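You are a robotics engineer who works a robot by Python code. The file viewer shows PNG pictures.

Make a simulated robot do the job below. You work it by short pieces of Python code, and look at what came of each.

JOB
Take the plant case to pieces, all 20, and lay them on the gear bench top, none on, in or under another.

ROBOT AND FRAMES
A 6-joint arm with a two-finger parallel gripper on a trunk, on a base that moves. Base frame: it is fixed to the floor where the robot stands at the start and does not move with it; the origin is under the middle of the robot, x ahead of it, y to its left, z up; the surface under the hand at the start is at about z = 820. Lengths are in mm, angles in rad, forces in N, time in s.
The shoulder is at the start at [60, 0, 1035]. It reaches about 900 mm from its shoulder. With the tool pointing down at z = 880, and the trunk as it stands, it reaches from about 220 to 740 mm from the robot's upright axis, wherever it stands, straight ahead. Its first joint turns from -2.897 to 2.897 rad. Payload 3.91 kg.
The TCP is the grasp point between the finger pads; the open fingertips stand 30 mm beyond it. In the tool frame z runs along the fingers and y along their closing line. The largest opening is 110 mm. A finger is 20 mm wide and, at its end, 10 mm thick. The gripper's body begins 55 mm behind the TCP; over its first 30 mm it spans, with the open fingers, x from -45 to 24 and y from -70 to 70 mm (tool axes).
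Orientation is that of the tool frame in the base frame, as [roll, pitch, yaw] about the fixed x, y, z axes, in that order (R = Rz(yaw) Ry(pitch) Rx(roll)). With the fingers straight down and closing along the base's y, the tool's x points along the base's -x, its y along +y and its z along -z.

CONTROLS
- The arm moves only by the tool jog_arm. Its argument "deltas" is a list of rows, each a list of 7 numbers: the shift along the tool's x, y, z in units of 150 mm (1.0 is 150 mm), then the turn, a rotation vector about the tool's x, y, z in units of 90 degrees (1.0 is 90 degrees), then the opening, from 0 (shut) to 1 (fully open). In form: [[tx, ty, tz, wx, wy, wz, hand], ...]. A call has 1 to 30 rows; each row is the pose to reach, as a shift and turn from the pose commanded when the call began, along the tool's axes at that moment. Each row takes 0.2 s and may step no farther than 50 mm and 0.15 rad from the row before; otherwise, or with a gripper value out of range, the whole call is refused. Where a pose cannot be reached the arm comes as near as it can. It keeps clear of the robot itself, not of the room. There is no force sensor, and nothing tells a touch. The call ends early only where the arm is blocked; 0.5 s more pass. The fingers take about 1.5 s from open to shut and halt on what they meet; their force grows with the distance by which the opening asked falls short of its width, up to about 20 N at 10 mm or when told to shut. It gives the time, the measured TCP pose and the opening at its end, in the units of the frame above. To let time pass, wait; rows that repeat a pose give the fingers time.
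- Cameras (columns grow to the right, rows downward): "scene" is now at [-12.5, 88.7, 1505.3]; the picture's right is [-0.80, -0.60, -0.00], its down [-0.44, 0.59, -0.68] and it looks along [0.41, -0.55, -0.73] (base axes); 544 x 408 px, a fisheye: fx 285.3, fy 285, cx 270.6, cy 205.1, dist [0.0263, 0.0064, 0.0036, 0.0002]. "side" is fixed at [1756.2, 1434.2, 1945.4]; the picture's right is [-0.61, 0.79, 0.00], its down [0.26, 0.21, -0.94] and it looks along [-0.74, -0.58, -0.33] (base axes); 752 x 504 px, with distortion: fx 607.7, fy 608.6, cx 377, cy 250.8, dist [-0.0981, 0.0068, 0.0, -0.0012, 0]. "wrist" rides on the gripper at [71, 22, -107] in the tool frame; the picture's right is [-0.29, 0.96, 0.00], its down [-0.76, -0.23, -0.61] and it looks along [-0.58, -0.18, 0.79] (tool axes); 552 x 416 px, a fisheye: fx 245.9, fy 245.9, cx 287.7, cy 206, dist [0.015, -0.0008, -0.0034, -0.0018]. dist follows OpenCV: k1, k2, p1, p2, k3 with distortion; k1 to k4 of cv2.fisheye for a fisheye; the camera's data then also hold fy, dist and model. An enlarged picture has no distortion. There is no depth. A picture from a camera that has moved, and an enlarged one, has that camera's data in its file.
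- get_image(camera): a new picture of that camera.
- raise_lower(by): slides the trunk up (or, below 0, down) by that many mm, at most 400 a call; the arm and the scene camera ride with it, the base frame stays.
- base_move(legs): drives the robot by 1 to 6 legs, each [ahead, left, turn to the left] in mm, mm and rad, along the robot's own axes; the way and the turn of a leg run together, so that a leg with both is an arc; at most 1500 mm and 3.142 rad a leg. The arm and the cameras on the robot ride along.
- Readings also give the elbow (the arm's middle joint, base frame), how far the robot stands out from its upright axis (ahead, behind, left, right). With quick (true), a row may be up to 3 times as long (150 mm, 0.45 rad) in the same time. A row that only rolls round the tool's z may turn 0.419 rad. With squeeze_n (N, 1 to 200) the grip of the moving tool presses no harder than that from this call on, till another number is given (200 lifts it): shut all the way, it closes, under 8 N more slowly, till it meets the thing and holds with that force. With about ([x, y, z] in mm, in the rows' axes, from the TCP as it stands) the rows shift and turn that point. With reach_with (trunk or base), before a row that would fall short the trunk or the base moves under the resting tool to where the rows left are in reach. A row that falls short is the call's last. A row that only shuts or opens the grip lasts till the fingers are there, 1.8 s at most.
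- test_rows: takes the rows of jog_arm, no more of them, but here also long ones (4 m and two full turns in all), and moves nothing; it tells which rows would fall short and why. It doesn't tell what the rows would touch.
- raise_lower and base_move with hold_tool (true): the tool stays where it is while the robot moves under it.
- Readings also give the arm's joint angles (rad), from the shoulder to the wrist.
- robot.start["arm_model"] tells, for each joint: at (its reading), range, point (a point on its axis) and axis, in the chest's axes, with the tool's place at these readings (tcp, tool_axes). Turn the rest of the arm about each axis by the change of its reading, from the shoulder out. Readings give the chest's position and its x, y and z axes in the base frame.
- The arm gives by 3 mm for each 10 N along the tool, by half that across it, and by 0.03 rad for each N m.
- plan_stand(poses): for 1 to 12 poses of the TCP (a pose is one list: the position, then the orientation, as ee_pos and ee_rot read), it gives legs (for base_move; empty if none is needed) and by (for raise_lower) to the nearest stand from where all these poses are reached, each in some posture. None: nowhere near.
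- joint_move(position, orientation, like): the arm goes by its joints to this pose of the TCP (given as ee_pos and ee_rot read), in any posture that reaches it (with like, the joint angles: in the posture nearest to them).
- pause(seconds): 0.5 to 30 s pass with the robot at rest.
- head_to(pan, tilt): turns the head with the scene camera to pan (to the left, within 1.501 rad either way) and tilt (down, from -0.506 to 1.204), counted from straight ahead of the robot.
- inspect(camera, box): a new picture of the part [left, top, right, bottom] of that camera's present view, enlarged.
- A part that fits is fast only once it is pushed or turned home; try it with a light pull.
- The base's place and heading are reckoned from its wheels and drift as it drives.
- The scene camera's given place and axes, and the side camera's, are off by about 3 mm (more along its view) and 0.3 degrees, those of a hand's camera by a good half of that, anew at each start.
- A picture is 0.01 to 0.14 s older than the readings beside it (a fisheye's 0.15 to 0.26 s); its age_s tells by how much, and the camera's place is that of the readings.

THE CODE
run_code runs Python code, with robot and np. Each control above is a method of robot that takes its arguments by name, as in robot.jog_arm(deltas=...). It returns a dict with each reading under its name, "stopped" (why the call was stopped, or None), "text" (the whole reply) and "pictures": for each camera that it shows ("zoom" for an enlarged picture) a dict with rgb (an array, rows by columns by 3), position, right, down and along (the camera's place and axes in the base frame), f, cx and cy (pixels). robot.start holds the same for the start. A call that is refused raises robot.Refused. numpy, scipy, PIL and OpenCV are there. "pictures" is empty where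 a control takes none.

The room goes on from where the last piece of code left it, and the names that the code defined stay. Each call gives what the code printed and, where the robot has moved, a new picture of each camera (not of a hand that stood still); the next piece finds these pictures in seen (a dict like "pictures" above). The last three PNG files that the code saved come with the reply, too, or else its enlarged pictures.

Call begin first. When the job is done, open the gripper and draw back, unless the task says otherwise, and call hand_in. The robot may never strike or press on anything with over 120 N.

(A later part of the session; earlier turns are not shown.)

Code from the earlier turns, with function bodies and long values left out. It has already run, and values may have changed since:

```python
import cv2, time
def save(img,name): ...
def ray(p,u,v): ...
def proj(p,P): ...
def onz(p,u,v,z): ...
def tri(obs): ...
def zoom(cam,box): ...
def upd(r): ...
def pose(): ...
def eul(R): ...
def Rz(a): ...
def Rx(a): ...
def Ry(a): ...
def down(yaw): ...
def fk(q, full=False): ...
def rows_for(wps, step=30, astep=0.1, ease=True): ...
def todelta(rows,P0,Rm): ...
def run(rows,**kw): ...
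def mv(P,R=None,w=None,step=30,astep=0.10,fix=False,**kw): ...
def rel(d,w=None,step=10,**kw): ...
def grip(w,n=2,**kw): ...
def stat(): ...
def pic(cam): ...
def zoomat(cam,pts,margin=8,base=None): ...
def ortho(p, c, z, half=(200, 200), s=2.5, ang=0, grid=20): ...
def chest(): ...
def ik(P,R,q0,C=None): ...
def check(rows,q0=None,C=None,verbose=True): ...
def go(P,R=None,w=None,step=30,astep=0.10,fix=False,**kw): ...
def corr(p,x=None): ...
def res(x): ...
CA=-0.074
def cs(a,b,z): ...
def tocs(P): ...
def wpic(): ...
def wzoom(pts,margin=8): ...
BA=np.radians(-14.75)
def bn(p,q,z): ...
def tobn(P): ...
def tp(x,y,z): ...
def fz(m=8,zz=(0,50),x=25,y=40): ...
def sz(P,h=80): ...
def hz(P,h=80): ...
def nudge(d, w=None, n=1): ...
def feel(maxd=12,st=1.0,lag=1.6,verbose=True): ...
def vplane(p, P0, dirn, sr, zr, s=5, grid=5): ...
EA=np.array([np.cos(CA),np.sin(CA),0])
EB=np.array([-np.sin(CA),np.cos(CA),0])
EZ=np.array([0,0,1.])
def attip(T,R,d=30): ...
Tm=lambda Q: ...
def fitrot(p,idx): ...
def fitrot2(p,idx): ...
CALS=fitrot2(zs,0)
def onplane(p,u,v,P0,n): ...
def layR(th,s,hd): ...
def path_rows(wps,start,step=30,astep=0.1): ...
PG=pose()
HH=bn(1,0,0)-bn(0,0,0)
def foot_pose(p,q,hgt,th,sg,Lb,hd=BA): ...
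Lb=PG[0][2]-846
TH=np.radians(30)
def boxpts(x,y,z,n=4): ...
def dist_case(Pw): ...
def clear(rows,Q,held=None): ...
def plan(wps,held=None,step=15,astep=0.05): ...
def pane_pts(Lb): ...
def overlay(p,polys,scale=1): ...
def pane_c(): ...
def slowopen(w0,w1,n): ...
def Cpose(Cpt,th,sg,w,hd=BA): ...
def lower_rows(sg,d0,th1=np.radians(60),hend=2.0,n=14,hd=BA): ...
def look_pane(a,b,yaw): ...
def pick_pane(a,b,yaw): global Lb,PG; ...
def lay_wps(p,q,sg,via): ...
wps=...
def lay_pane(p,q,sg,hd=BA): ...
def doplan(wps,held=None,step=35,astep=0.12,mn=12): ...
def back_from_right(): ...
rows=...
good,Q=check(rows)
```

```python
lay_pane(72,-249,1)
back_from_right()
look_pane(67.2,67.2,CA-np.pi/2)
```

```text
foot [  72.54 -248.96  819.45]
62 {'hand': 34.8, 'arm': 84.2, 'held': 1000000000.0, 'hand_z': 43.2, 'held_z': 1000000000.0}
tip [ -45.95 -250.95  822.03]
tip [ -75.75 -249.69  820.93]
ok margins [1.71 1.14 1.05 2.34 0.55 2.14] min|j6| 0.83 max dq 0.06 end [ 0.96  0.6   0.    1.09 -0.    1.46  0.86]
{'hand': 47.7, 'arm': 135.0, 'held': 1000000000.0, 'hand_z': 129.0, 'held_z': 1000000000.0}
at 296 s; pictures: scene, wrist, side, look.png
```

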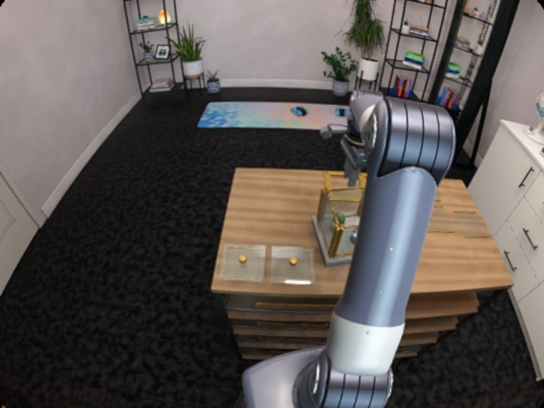

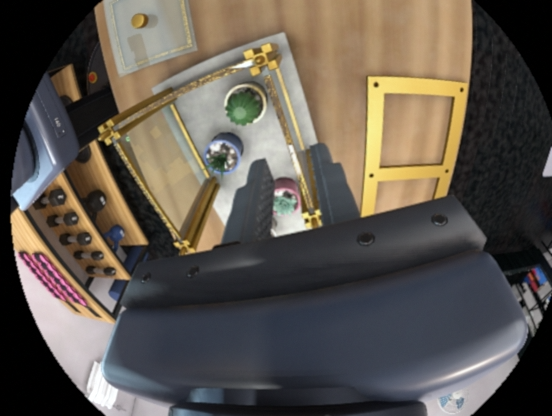

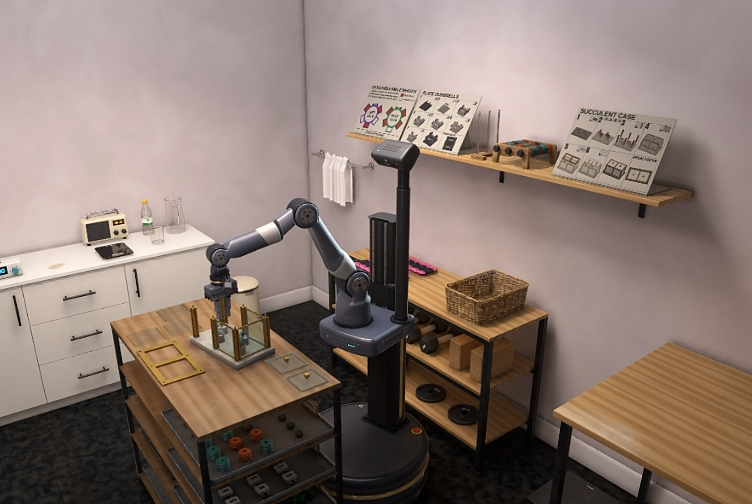

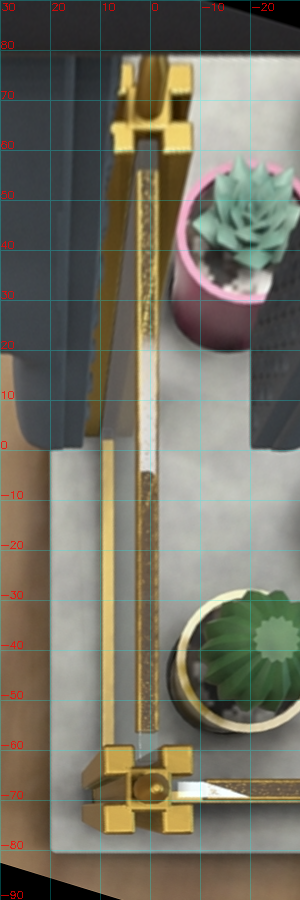

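```python
pick_pane(67.8,67.2,CA-np.pi/2)
doplan([(bn(-150,-190,1142),layR(np.radians(80),1,BA)),foot_pose(-110,-380,190,np.radians(45),1,Lb),foot_pose(-100,-402,60,TH,1,Lb)],pane_pts(Lb),30,0.1)
rows=path_rows([foot_pose(-100,-402,0,TH,1,Lb),Cpose(bn(-215,-402,822),np.radians(60),1,50),Cpose(bn(-245,-402,822),np.radians(60),1,50)],pose(),10,0.05)
good,Q=check(rows); print(clear(rows,Q))
```

```text
w 3.4 Lb 129.79999999999995 [ 67.56  67.85 976.8 ]
[ 67.94  68.18 997.3 ]
[  68.18   67.7  1057.1 ]
[  68.68   67.74 1141.3 ]
ok margins [1.27 0.96 0.73 1.69 0.35 1.74] min|j6| 1.16 max dq 0.05 end [ 1.59  1.1   0.    0.93  1.17  1.16 -0.31]
{'hand': 204.5, 'arm': 285.0, 'held': 24.1, 'hand_z': 102.2, 'held_z': 60.0}
ok margins [1.27 0.85 0.75 1.65 0.85 2.59] min|j6| 1.03 max dq 0.06 end [1.5  1.15 0.   0.84 0.58 1.04 0.05]
{'hand': 212.7, 'arm': 258.0, 'held': 1000000000.0, 'hand_z': 42.2, 'held_z': 1000000000.0}
at 316 s; pictures: scene, wrist, side, 339_zoom.png, 341_zoom.png
```

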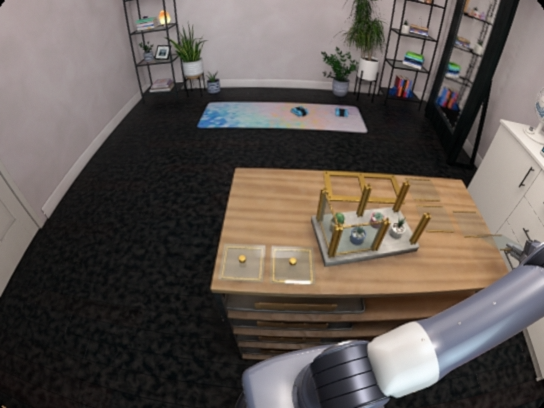

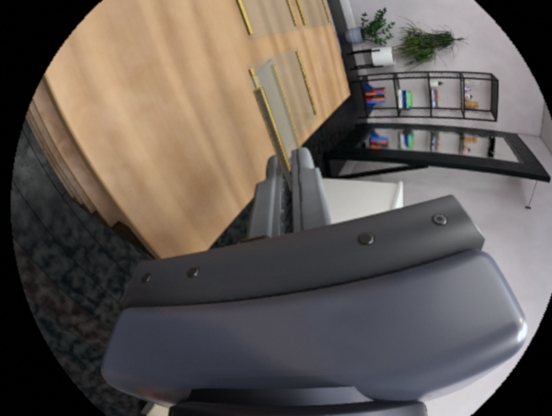

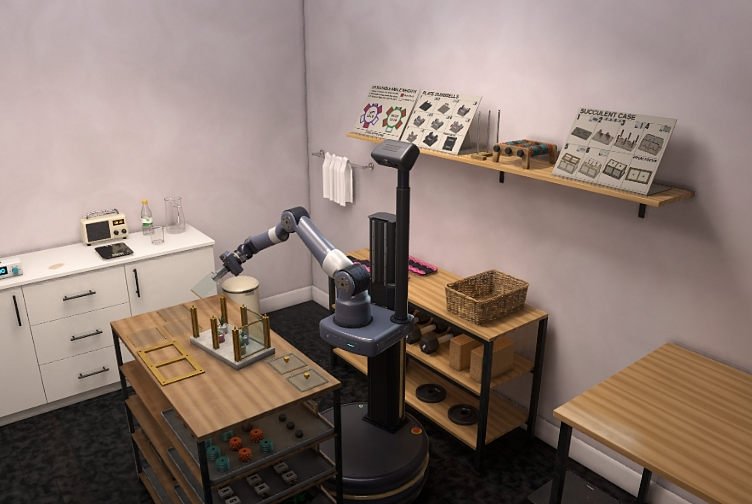

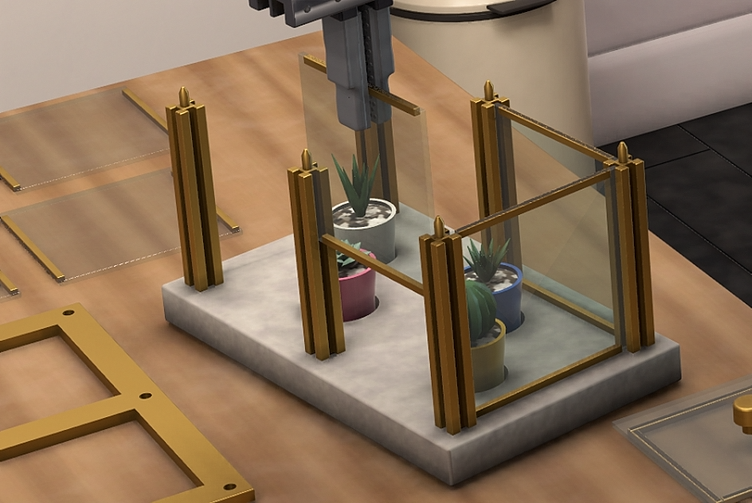

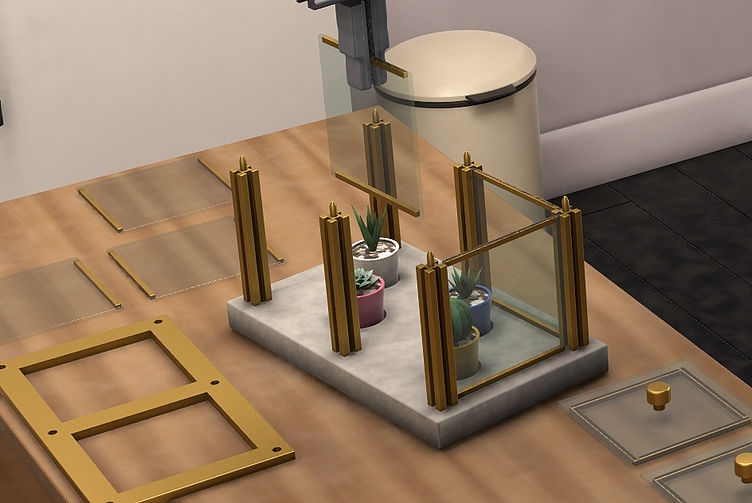

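```python
lay_pane(-100,-401,1)
back_from_right()
look_pane(-67.2,67.2,CA-np.pi/2)
```

```text
foot [-100.74 -401.44  818.07]
62 {'hand': 211.8, 'arm': 256.7, 'held': 1000000000.0, 'hand_z': 44.1, 'held_z': 1000000000.0}
tip [-220.86 -401.35  819.68]
tip [-249.42 -401.41  820.3 ]
ok margins [1.32 1.01 0.84 2.34 0.55 2.14] min|j6| 1.12 max dq 0.04 end [ 0.96  0.59  0.    1.09 -0.    1.46  0.87]
{'hand': 147.6, 'arm': 246.0, 'held': 1000000000.0, 'hand_z': 129.8, 'held_z': 1000000000.0}
at 342 s; pictures: scene, wrist, side, look.png
```

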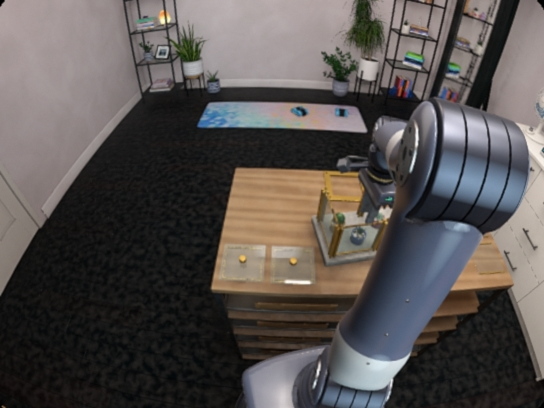

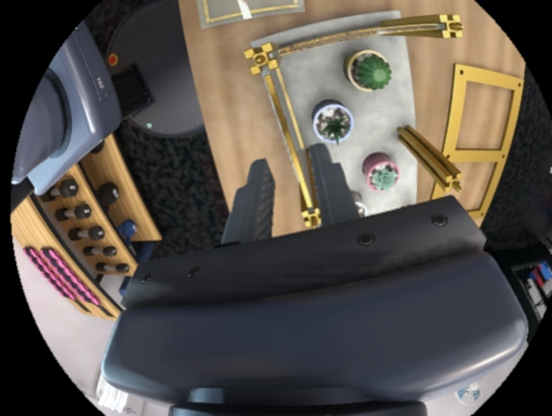

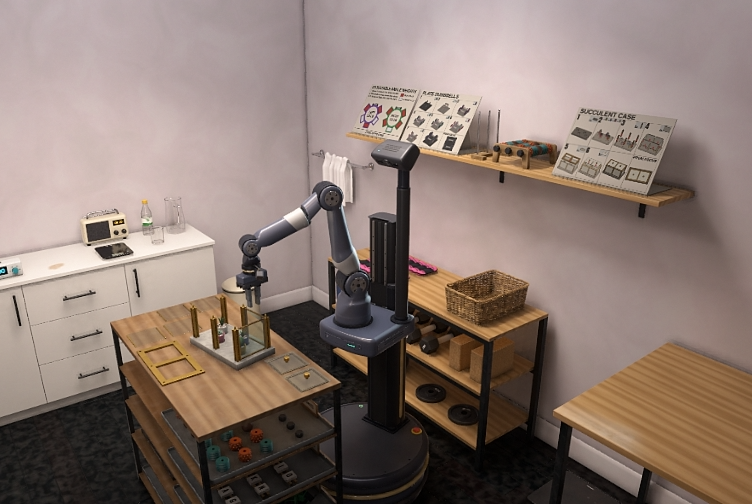

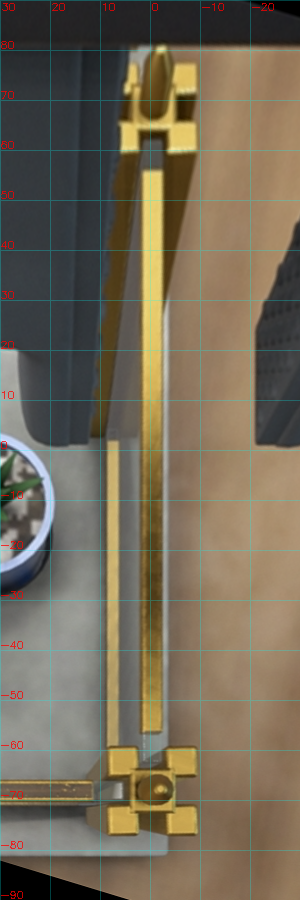

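```python
pick_pane(-67.4,67.3,CA-np.pi/2)
doplan([(bn(-170,-170,1142),layR(np.radians(80),1,BA)),foot_pose(-100,-252,190,np.radians(45),1,Lb),foot_pose(-88,-250,60,TH,1,Lb)],pane_pts(Lb),30,0.1)
rows=path_rows([foot_pose(-88,-250,0,TH,1,Lb),Cpose(bn(-205,-250,822),np.radians(60),1,50),Cpose(bn(-235,-250,822),np.radians(60),1,50)],pose(),10,0.05)
good,Q=check(rows); print(clear(rows,Q,pane_pts(Lb)))
```

```text
w 3.3 Lb 131.0 [-66.91  65.3  978.  ]
[-68.06  65.92 996.3 ]
[ -68.22   66.71 1057.3 ]
[ -67.04   65.7  1141.9 ]
ok margins [1.37 1.26 1.05 1.47 0.49 1.85] min|j6| 0.97 max dq 0.07 end [ 1.49  0.8   0.    1.56  1.39  0.98 -0.64]
{'hand': 156.3, 'arm': 248.1, 'held': 23.8, 'hand_z': 102.8, 'held_z': 60.0}
ok margins [1.37 1.12 1.09 1.39 1.03 2.21] min|j6| 0.71 max dq 0.09 end [ 1.38  0.86  0.    1.47  0.75  0.72 -0.11]
{'hand': 97.3, 'arm': 174.9, 'held': 70.4, 'hand_z': 42.8, 'held_z': -69.0}
at 360 s; pictures: scene, wrist, side, 373_zoom.png, 375_zoom.png
```

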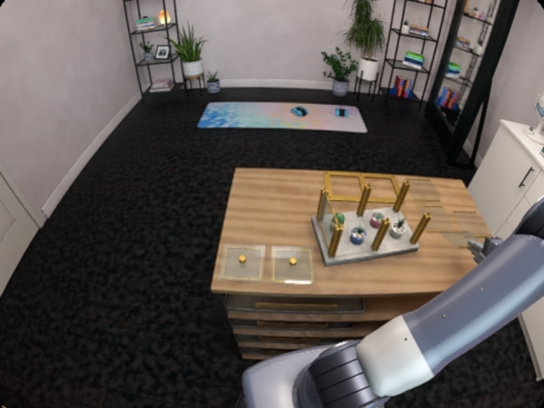

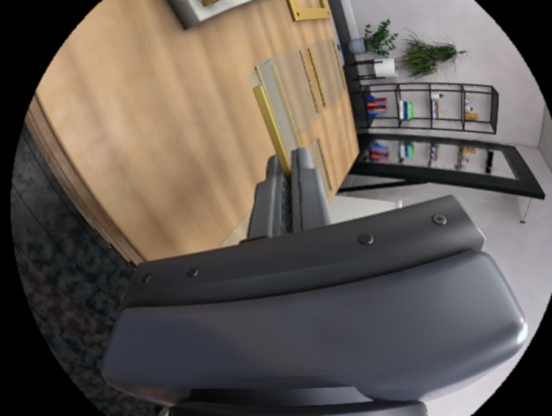

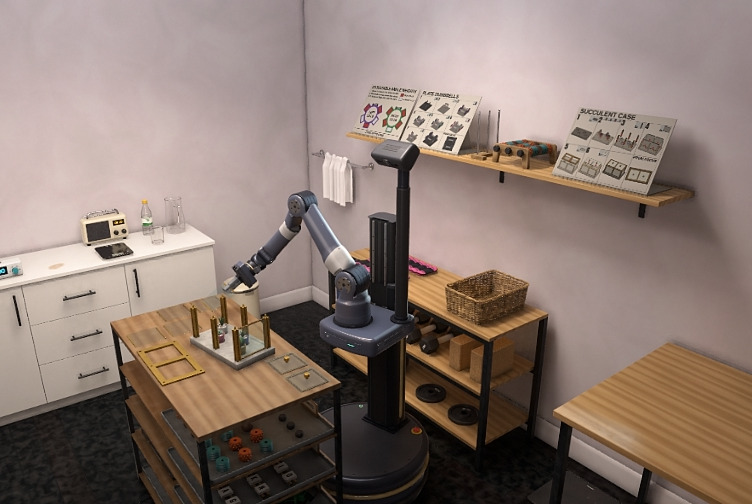

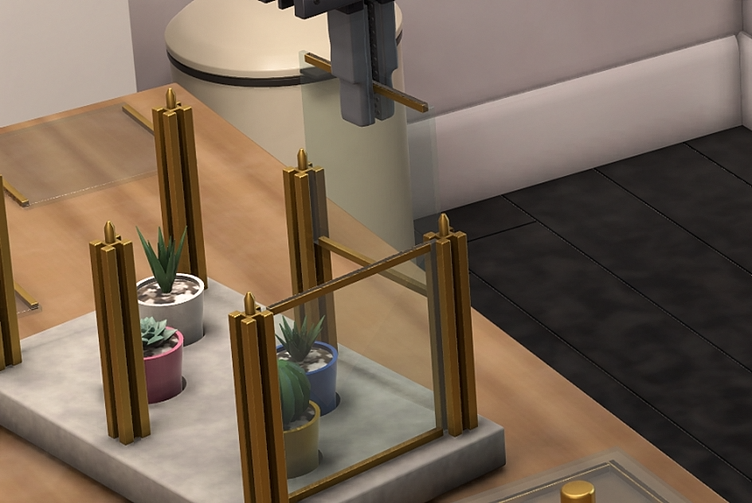

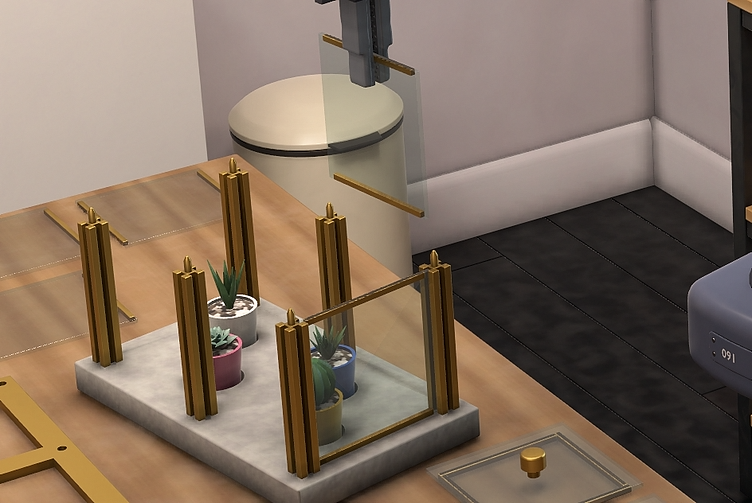

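```python
lay_pane(-88,-249,1)
back_from_right()
go(bn(-60,-150,1100),down(BA-np.pi/2)@Ry(-0.3)); robot.pause(seconds=0.5)
w=wpic(); save(ortho(w,bn(0,-280,0),823,(280,230),1.6,BA,grid=50),'o.png')
look_pane(0,134.4,CA)
```

```text
foot [ -86.44 -249.39  819.39]
62 {'hand': 93.6, 'arm': 170.3, 'held': 1000000000.0, 'hand_z': 43.3, 'held_z': 1000000000.0}
tip [-207.31 -250.06  822.8 ]
tip [-237.32 -249.98  821.4 ]
ok margins [1.45 1.33 1.05 2.23 0.55 2.14] min|j6| 0.8 max dq 0.09 end [ 0.96  0.6   0.    1.08 -0.    1.46  0.86]
{'hand': 144.2, 'arm': 233.7, 'held': 1000000000.0, 'hand_z': 129.0, 'held_z': 1000000000.0}
at 390 s; pictures: scene, wrist, side, o.png, look.png
```

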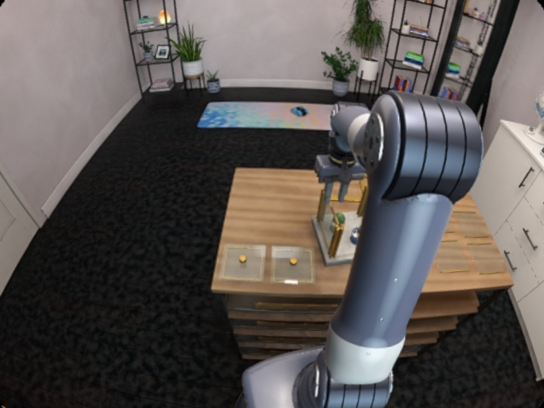

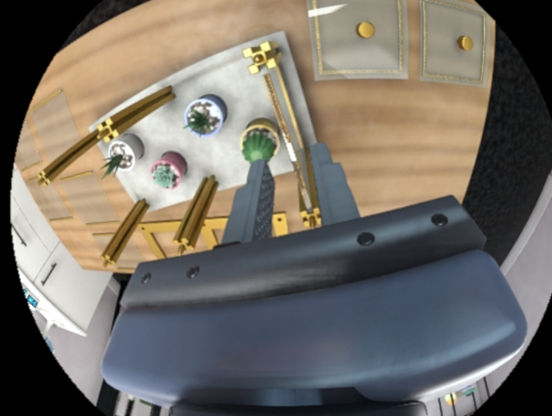

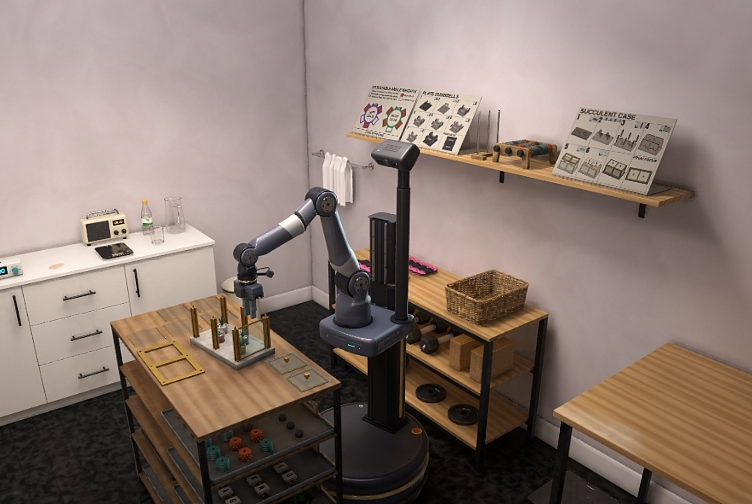

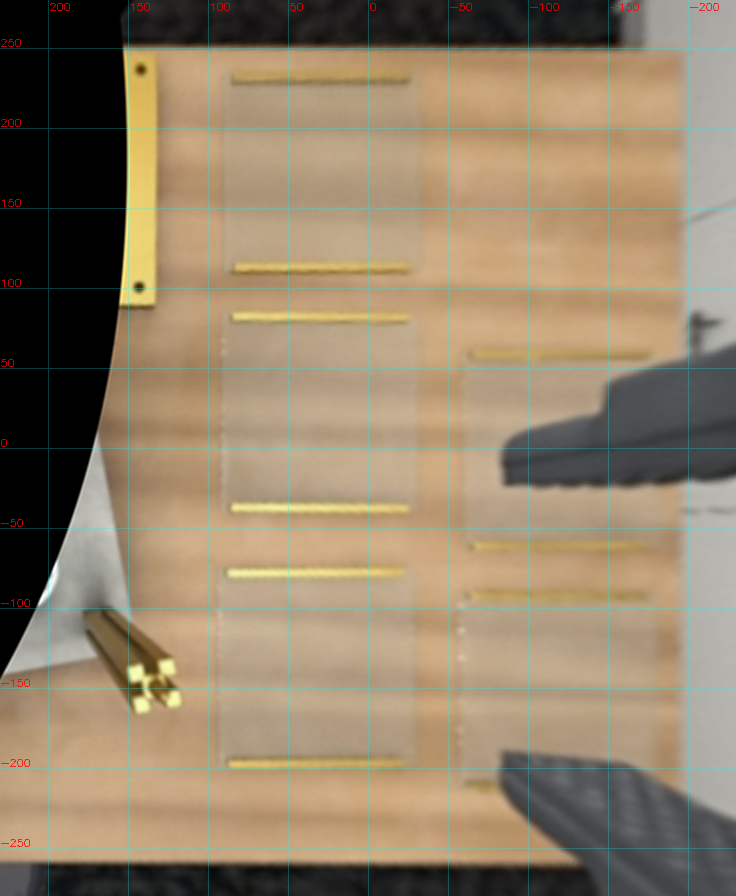

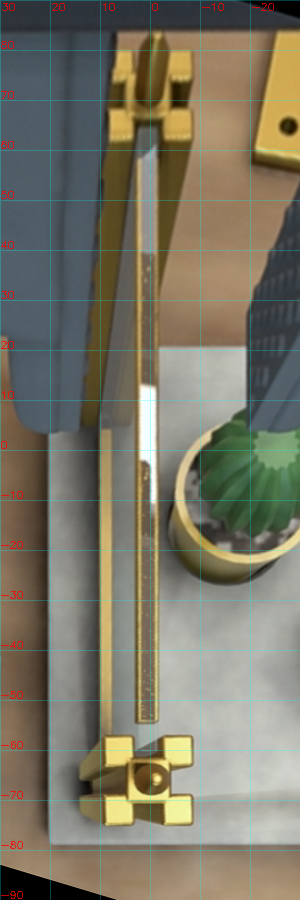

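```python
pick_pane(1.5,135,CA)
wps=[(bn(0,330,1140),layR(np.pi/2,-1,BA)),foot_pose(160,400,170,np.radians(50),-1,Lb),foot_pose(222,402,60,TH,-1,Lb)]
good,m=plan(wps,pane_pts(Lb))
rows=path_rows(wps+[foot_pose(222,402,0,TH,-1,Lb),Cpose(bn(110,402,822),np.radians(54),-1,50),Cpose(bn(80,402,822),np.radians(54),-1,50)],pose(),10,0.05)
good,Q=check(rows); print(clear(rows,Q)); print(Q[::6])
```

```text
w 3.0 Lb 130.39999999999998 [  2.58 135.63 977.4 ]
[  3.47 134.4  997.5 ]
[   1.04  134.72 1057.3 ]
[   2.91  133.85 1142.2 ]
ok margins [2.58 1.15 0.71 1.03 0.31 1.7 ] min|j6| 0.37 max dq 0.21 end [-0.19  0.91  0.    1.34 -1.84  0.4   0.52]
{'hand': 111.3, 'arm': 168.6, 'held': 24.3, 'hand_z': 102.5, 'held_z': 60.0}
ok margins [2.58 0.99 0.71 0.79 0.31 1.7 ] min|j6| 0.32 max dq 0.22 end [-0.16  1.01  0.    1.2  -0.62  0.42 -0.65]
{'hand': 111.3, 'arm': 153.8, 'held': 1000000000.0, 'hand_z': 42.5, 'held_z': 1000000000.0}
[[ 0.28  0.39  0.    1.2   0.    1.56 -0.21]
 [ 0.21  0.44  0.    1.14  0.    1.57 -0.43]
 [ 0.14  0.5   0.    1.05 -0.    1.59 -0.66]
 [ 0.08  0.57  0.    0.96 -0.    1.62 -0.89]
 [ 0.02  0.64  0.    0.84 -0.    1.66 -1.13]
 [-0.04  0.68  0.    0.8  -0.03  1.56 -1.28]
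 [-0.11  0.64  0.    0.97 -0.15  1.16 -1.17]
 [-0.17  0.66  0.    1.11 -0.4   0.77 -0.94]
 [-0.18  0.72  0.    1.25 -0.73  0.49 -0.6 ]
 [-0.19  0.83  0.    1.33 -1.44  0.37  0.12]
 [-0.19  0.96  0.    1.34 -1.97  0.42  0.66]
 [-0.17  1.02  0.    1.27 -1.6   0.33  0.3 ]
 [-0.14  1.07  0.    1.07 -0.52  0.47 -0.77]]
at 402 s; pictures: scene, wrist, side, 411_zoom.png, 413_zoom.png
```

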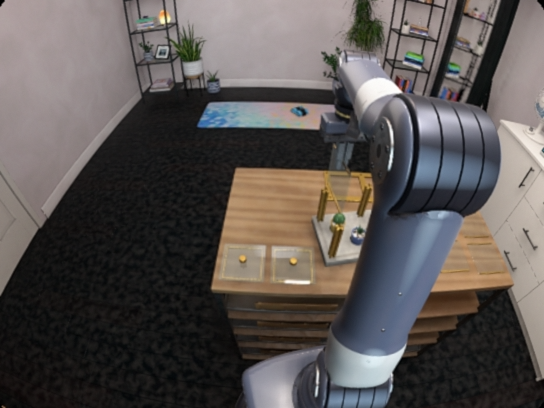

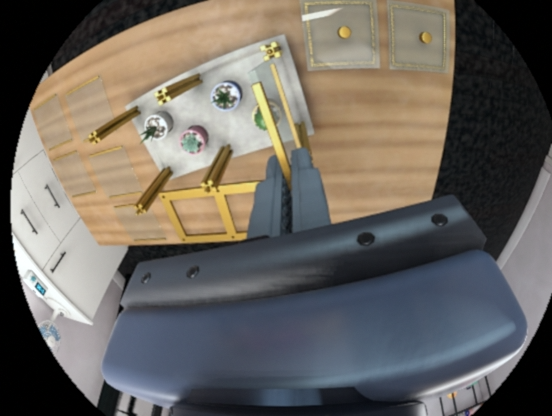

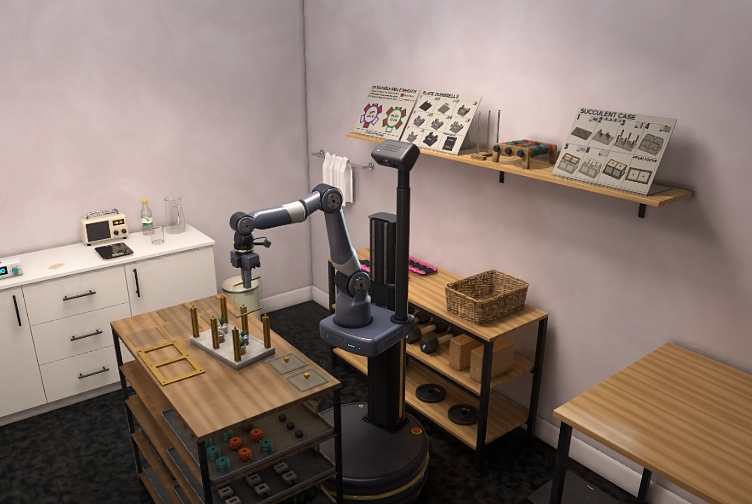

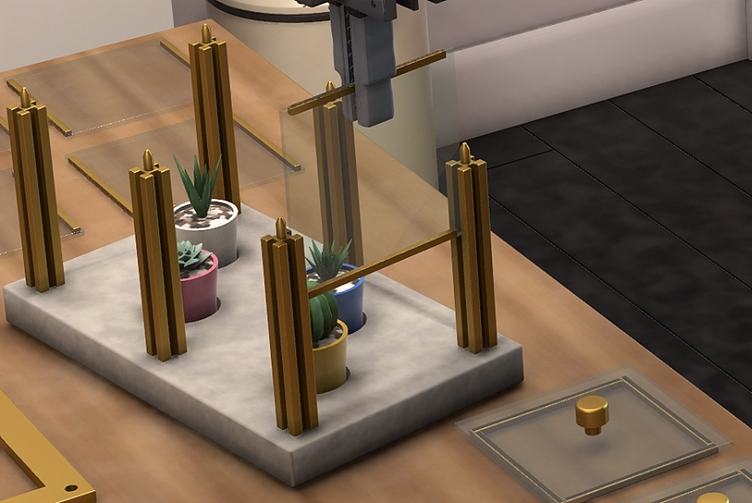

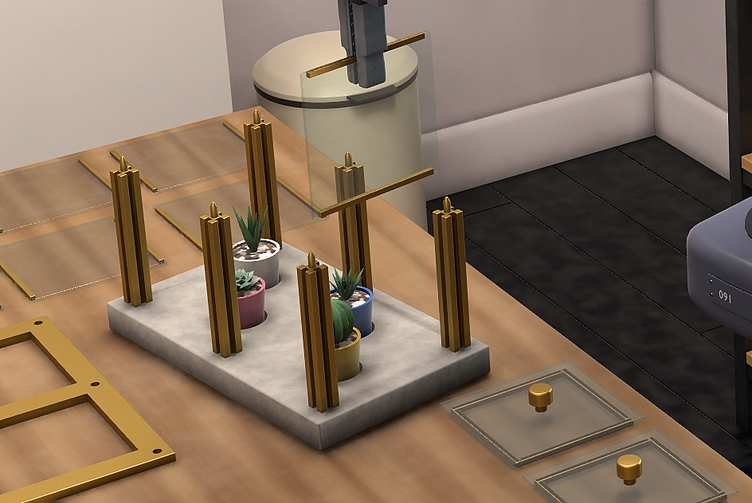

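```python
go(*wps[0],step=30,astep=0.1)
go(*wps[1],step=20,astep=0.05); go(*wps[2],step=12,astep=0.03)
p,q,sg=222,402,-1
go(*foot_pose(p,q,12,TH,sg,Lb),step=12)
go(*foot_pose(p,q,2,TH,sg,Lb),step=3)
f=tp(0,-2*sg,Lb); nudge([0,0,819.5-f[2]],n=2); print('foot',tobn(tp(0,-2*sg,Lb)))
slowopen(7,50,12); upd(robot.pause(seconds=0.5))
sz(bn(p-60,q,850),75)
rows=lower_rows(sg,30-(Lb-124)-2,np.radians(53),n=26); good,Q=check(rows); print(clear(rows,Q))
if good:
    run(rows); c=tp(0,-35*sg,30); print('tip',tobn(c))
    if c[2]>822.5: nudge([0,0,821.5-c[2]])
    sz(bn(p-60,q,850),75)
    nudge(-HH*20,n=20); nudge(-HH*10,n=4); print('tip',tobn(tp(0,-35*sg,30)))
    sz(bn(p-60,q,850),75)
    go(pose()[0]-HH*25+EZ*50,step=15)
```

```text
foot [220.89 403.1  818.97]
ok margins [2.67 1.01 1.08 0.79 1.57 2.23] min|j6| 0.32 max dq 0.07 end [-0.14  1.05  0.    1.11 -0.59  0.44 -0.7 ]
{'hand': 112.5, 'arm': 155.6, 'held': 1000000000.0, 'hand_z': 43.6, 'held_z': 1000000000.0}
tip [104.66 403.49 820.84]
tip [ 76.13 401.87 821.34]
at 433 s; pictures: scene, wrist, side, 423_zoom.png, 425_zoom.png, 428_zoom.png
```

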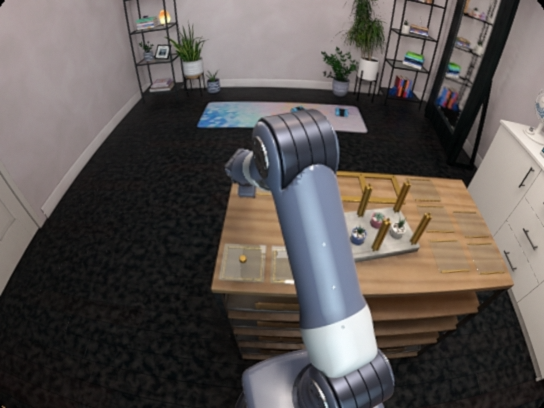

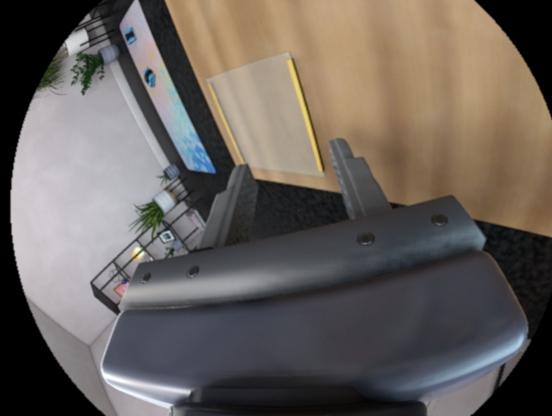

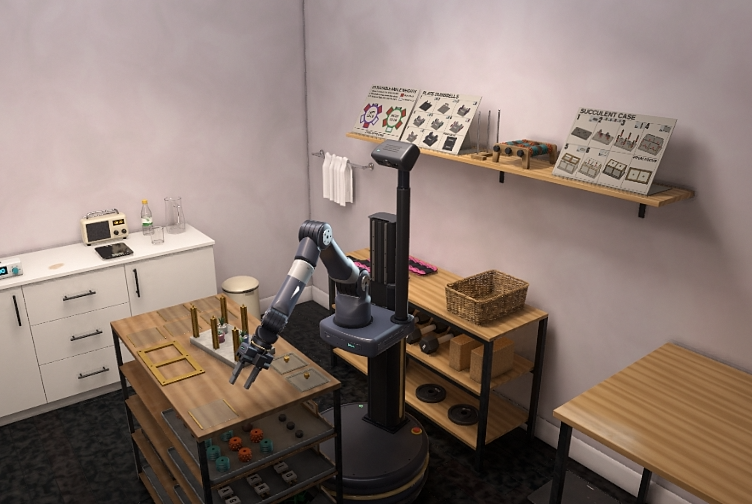

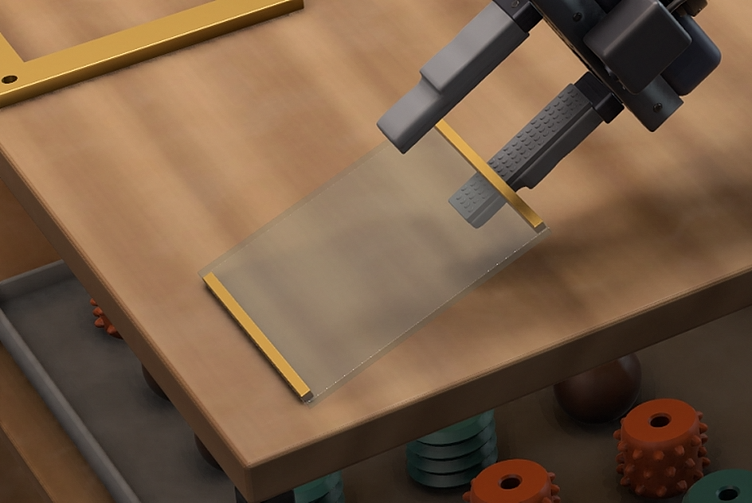

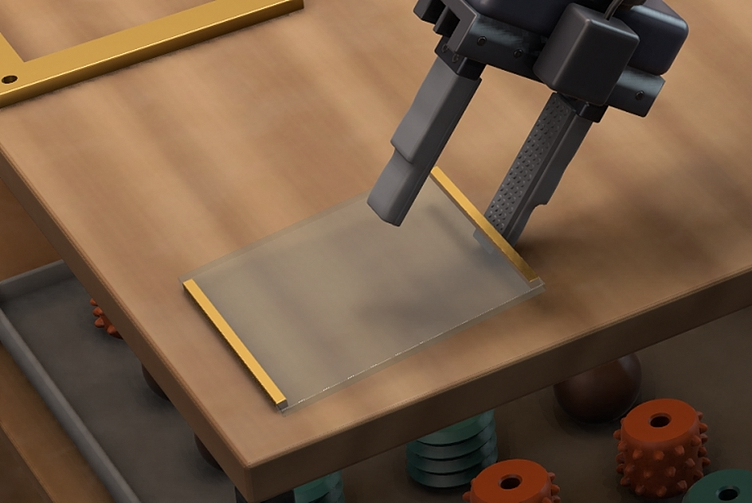

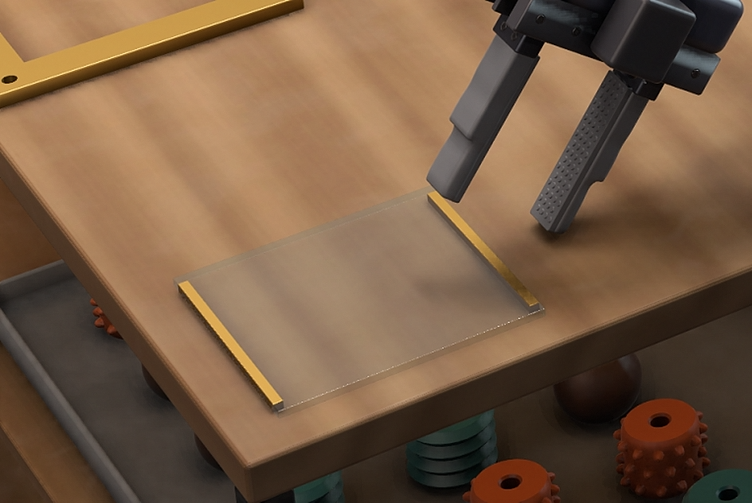

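```python
POST={'A':(67.2,134.4),'B':(67.2,0),'C':(67.2,-134.4),'D':(-67.2,134.4),'E':(-67.2,0),'F':(-67.2,-134.4)}
OBST={k:(np.array([a-10,b-10,820]),np.array([a+10,b+10,988])) for k,(a,b) in POST.items()}
OBST['slab']=(np.array([-88,-155,820]),np.array([88,155,848])); OBST['pots']=(np.array([-46,-114,820]),np.array([46,114,925]))
doplan([(bn(30,380,1000),layR(np.radians(70),-1,BA)),(cs(67,220,1060),down(CA+np.pi/2))],None,25,0.08)
PHI=np.radians(55)
RG=down(CA+np.pi/2)@Ry(PHI)
print(RG)
def postR(hd): return down(hd)@Ry(-(np.pi/2-PHI))
print(postR(BA), postR(BA)@RG.T@np.array([0,0,-1]))
for k,(p,q,hd) in {'A':(145,289,BA),'D':(145,242,BA),'B':(145,195,BA),'E':(35,345,BA-np.pi/2),'C':(-12,345,BA-np.pi/2),'F':(-59,345,BA-np.pi/2)}.items():
    a,b=POST[k]; Rp=postR(hd)
    wps=[(attip(cs(a,b+45,1030),RG),RG),(attip(cs(a,b,922),RG),RG),(attip(cs(a,b,1030),RG),RG),(bn(-10,290,1080),down(CA+np.pi/2)),(bn(0,300,1080),down(BA)),(attip(bn(p,q,960),Rp),Rp),(attip(bn(p,q,829),Rp),Rp)]
    print(k,end=' '); check(path_rows(wps,pose(),15,0.05))
```

```text
ok margins [2.68 1.2  1.15 2.22 0.62 1.42] min|j6| 0.44 max dq 0.13 end [ 0.09  0.57  0.    1.19  0.    1.38 -1.59]
{'hand': 107.8, 'arm': 181.1, 'held': 1000000000.0, 'hand_z': 118.4, 'held_z': 1000000000.0}
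[[-0.04 -1.   -0.06]
 [-0.57  0.07 -0.82]
 [ 0.82  0.   -0.57]]
[[-0.79  0.25  0.55]
 [ 0.21  0.97 -0.15]
 [-0.57  0.   -0.82]] [ 0.97 -0.25 -0.  ]
A ok margins [2.65 1.03 0.92 1.89 0.45 1.42] min|j6| 0.34 max dq 0.07 end [ 0.06  1.03  0.    1.18 -0.34  0.34  0.48]
D ok margins [2.56 1.04 0.81 1.87 0.5  1.42] min|j6| 0.31 max dq 0.07 end [ 0.15  1.02  0.    1.21 -0.21  0.31  0.29]
B ok margins [2.63 1.05 0.92 1.75 0.5  1.42] min|j6| 0.29 max dq 0.07 end [ 0.23  1.01  0.    1.23 -0.04  0.29  0.06]
E ok margins [2.63 0.81 0.6  1.62 0.29 0.82] min|j6| 1.04 max dq 0.07 end [-0.23  1.25  0.    0.71 -0.53  1.51  2.18]
C ok margins [2.46 0.92 0.86 1.67 0.38 0.73] min|j6| 0.99 max dq 0.06 end [-0.27  1.14  0.    0.95 -0.53  1.41  2.28]
F ok margins [2.35 1.01 0.89 1.43 0.44 0.64] min|j6| 0.85 max dq 0.07 end [-0.31  1.05  0.    1.15 -0.52  1.34  2.36]
at 437 s; pictures: scene, wrist, side
```

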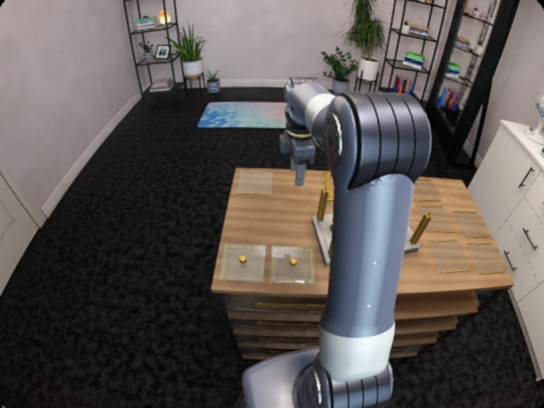

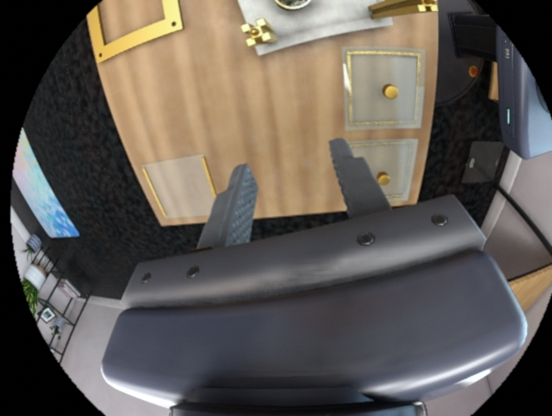

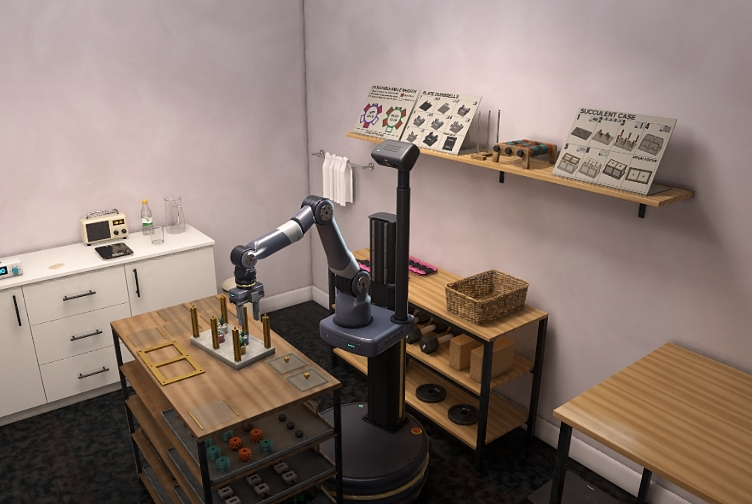

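```python
def look_post(k):
    a,b=POST[k]
    doplan([(attip(cs(a,b+45,1000),RG),RG),(attip(cs(a,b+30,922),RG),RG)],None,30,0.11)
    robot.pause(seconds=0.5)
    z=wzoom([cs(a+da,b+db,h) for da in (-30,30) for db in (-10,10) for h in (846,985)],4)
    save(np.hstack([vplane(z,cs(a,b+9,0),-EA,(-40,40),(835,1000),4,10),cv2.resize(z['rgb'],(660,660))]),'look.png')
grip(44,2)
look_post('A')
```

```text
ok margins [2.65 1.16 1.15 1.92 0.5  1.42] min|j6| 1.36 max dq 0.05 end [-0.18  0.9   0.    1.33 -0.94  1.38 -0.9 ]
{'hand': 75.9, 'arm': 168.3, 'held': 1000000000.0, 'hand_z': 113.1, 'held_z': 1000000000.0}
at 443 s; pictures: scene, wrist, side, look.png
```

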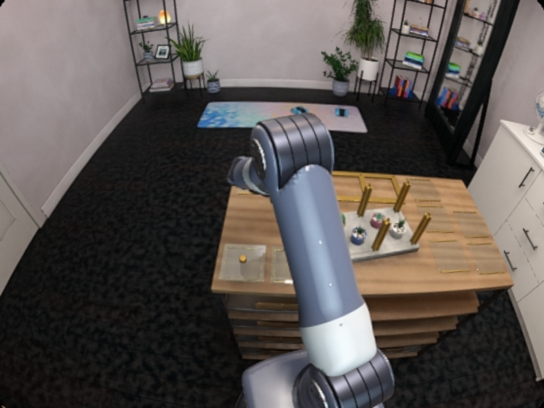

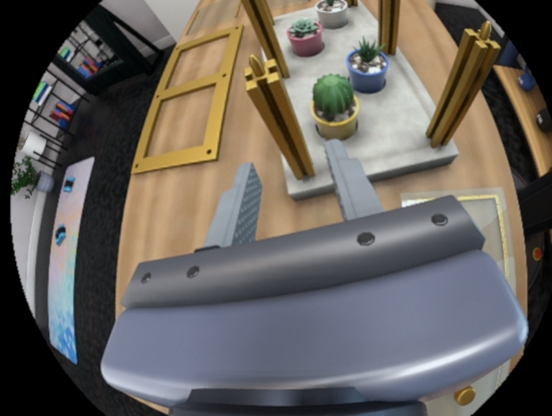

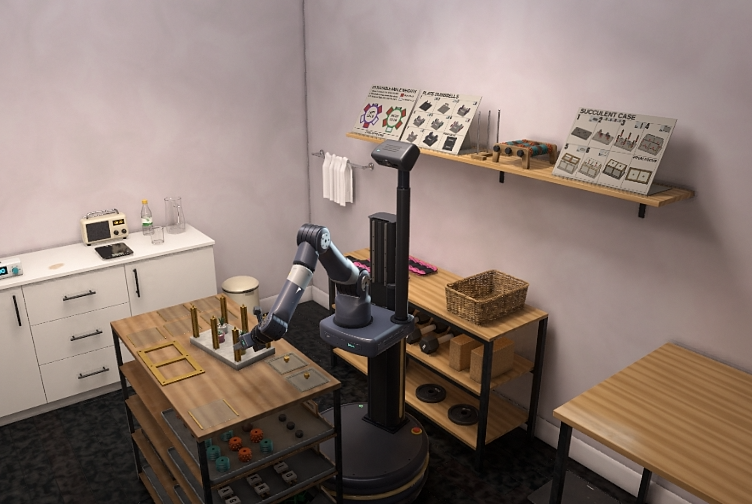

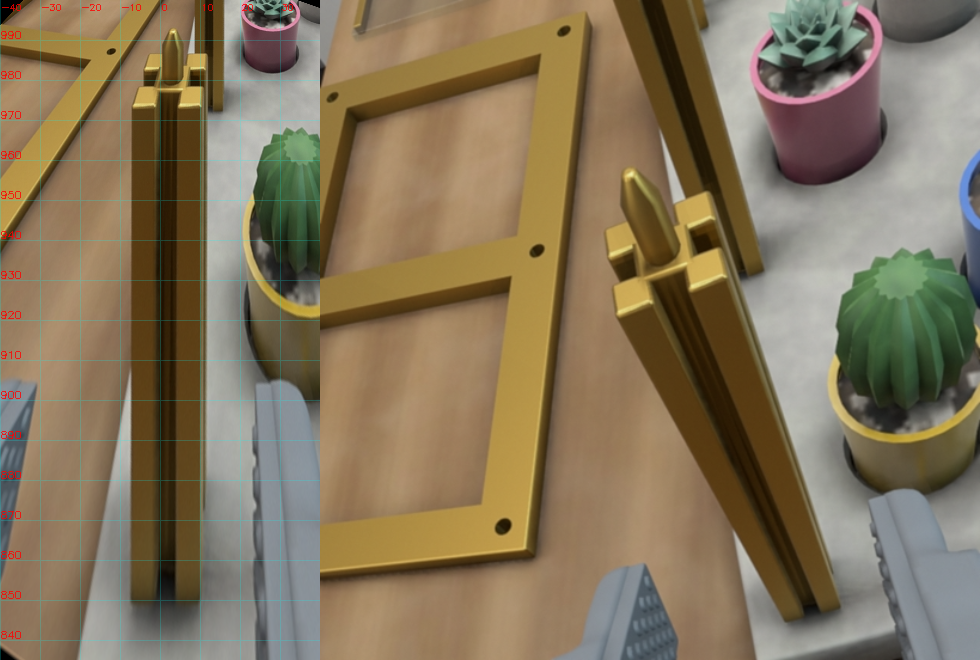

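```python
def pick_post(k,da=0):
    global PG
    a,b=POST[k]
    go(attip(cs(a+da,b-0.5,922),RG),RG,step=6,fix=True)
    w=grip(0,3,squeeze_n=20); PG=pose(); print('w',w,tocs(tp(0,0,30)))
    if not 15<w<20: raise RuntimeError('grip?')
    z0=PG[0][2]
    nudge([0,0,8],n=4); print(tocs(tp(0,0,30)))
    if pose()[0][2]-z0<4: raise RuntimeError('sticks')
    nudge([0,0,32],n=10); print(tocs(tp(0,0,30)))
    z=corr(sz(cs(a,b,915),75),CALS); return z
z=pick_post('A',-0.7)
save(vplane(z,cs(67.2,134.4,0),(EA-EB)/np.sqrt(2),(-40,40),(830,1040),4,10),'o.png'); save(z['rgb'],'z1.png')
```

```text
w 17.6 [ 67.64 134.43 922.09]
[ 66.7  132.8  930.35]
[ 66.59 134.55 962.92]
at 450 s; pictures: scene, wrist, side, o.png, z1.png
```

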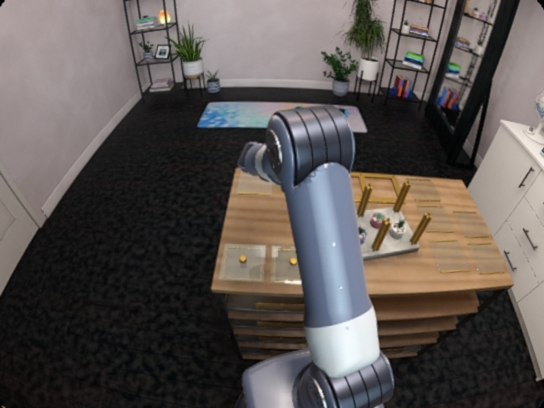

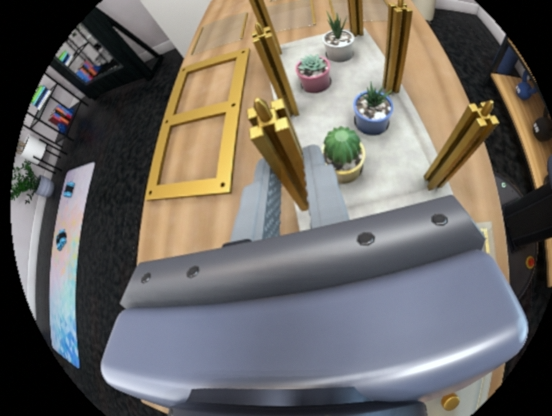

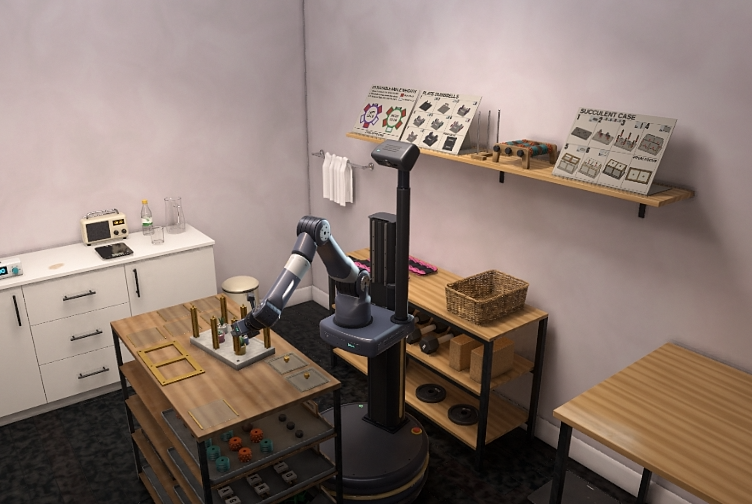

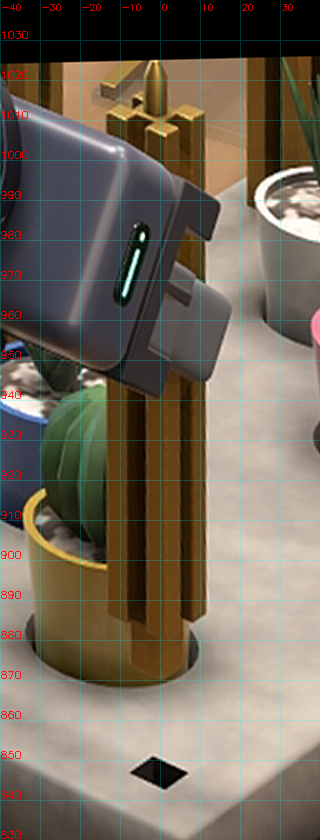

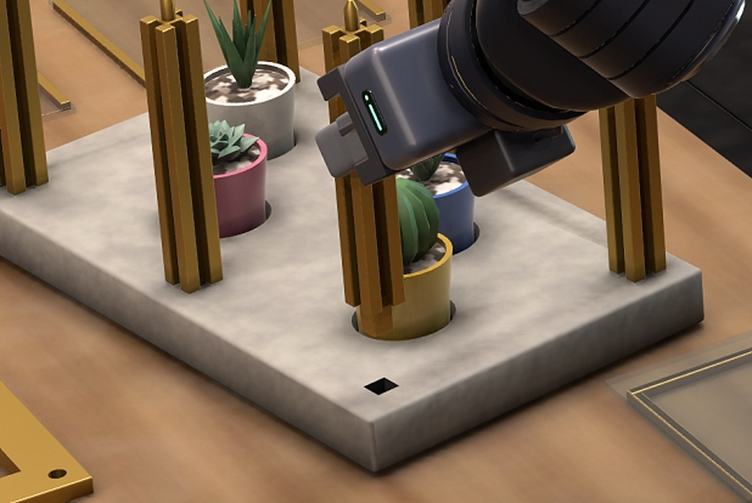

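```python
def post_pts(k):
    a,b=POST[k]; Pw=np.array([cs(a+da,b+db,h) for da in (-9,9) for db in (-9,9) for h in np.linspace(833,987,9)])
    return (Pw-PG[0])@PG[1]
def carry_post(k,p,q,hd,via):
    OBST.pop(k,None); Rp=postR(hd)
    wps=via+[(attip(bn(p,q,930),Rp),Rp),(attip(bn(p,q,860),Rp),Rp)]
    doplan(wps,post_pts(k),25,0.09)
def set_post(k,p,q,hd):
    Rp=postR(hd); pts=post_pts(k)
    go(attip(bn(p,q,836),Rp),Rp,step=6,fix=True)
    P,R=pose(); Pw=pts@R.T+P; print('lowest',Pw[:,2].min(),'ends',Pw[0::9,2].min(),Pw[8::9,2].min())
    nudge([0,0,822.5-Pw[:,2].min()],n=3)
    hit,_=feel(6,1.0,2.2,False); print('hit',hit,'tip',tobn(tp(0,0,30)))
    nudge([0,0,1.5 if hit else 0.5])
    sz(bn(p,q,840),80)
    slowopen(18,30,5); upd(robot.pause(seconds=0.5))
    nudge([0,0,40],n=6)
    sz(bn(p,q,840),80)
carry_post('A',147,290,BA,[(attip(cs(67,170,1030),RG),RG),(bn(20,300,1090),down(BA+0.7)@Ry(0.1))])
sz(bn(147,290,870),100)
```

```text
ok margins [2.67 1.08 0.69 1.91 0.26 1.92] min|j6| 0.4 max dq 0.08 end [ 0.06  0.98  0.    1.17 -0.29  0.4   0.43]
{'hand': 98.0, 'arm': 128.7, 'held': 20.5, 'hand_z': 90.9, 'held_z': 30.9}
at 461 s; pictures: scene, wrist, side, 453_zoom.png
```

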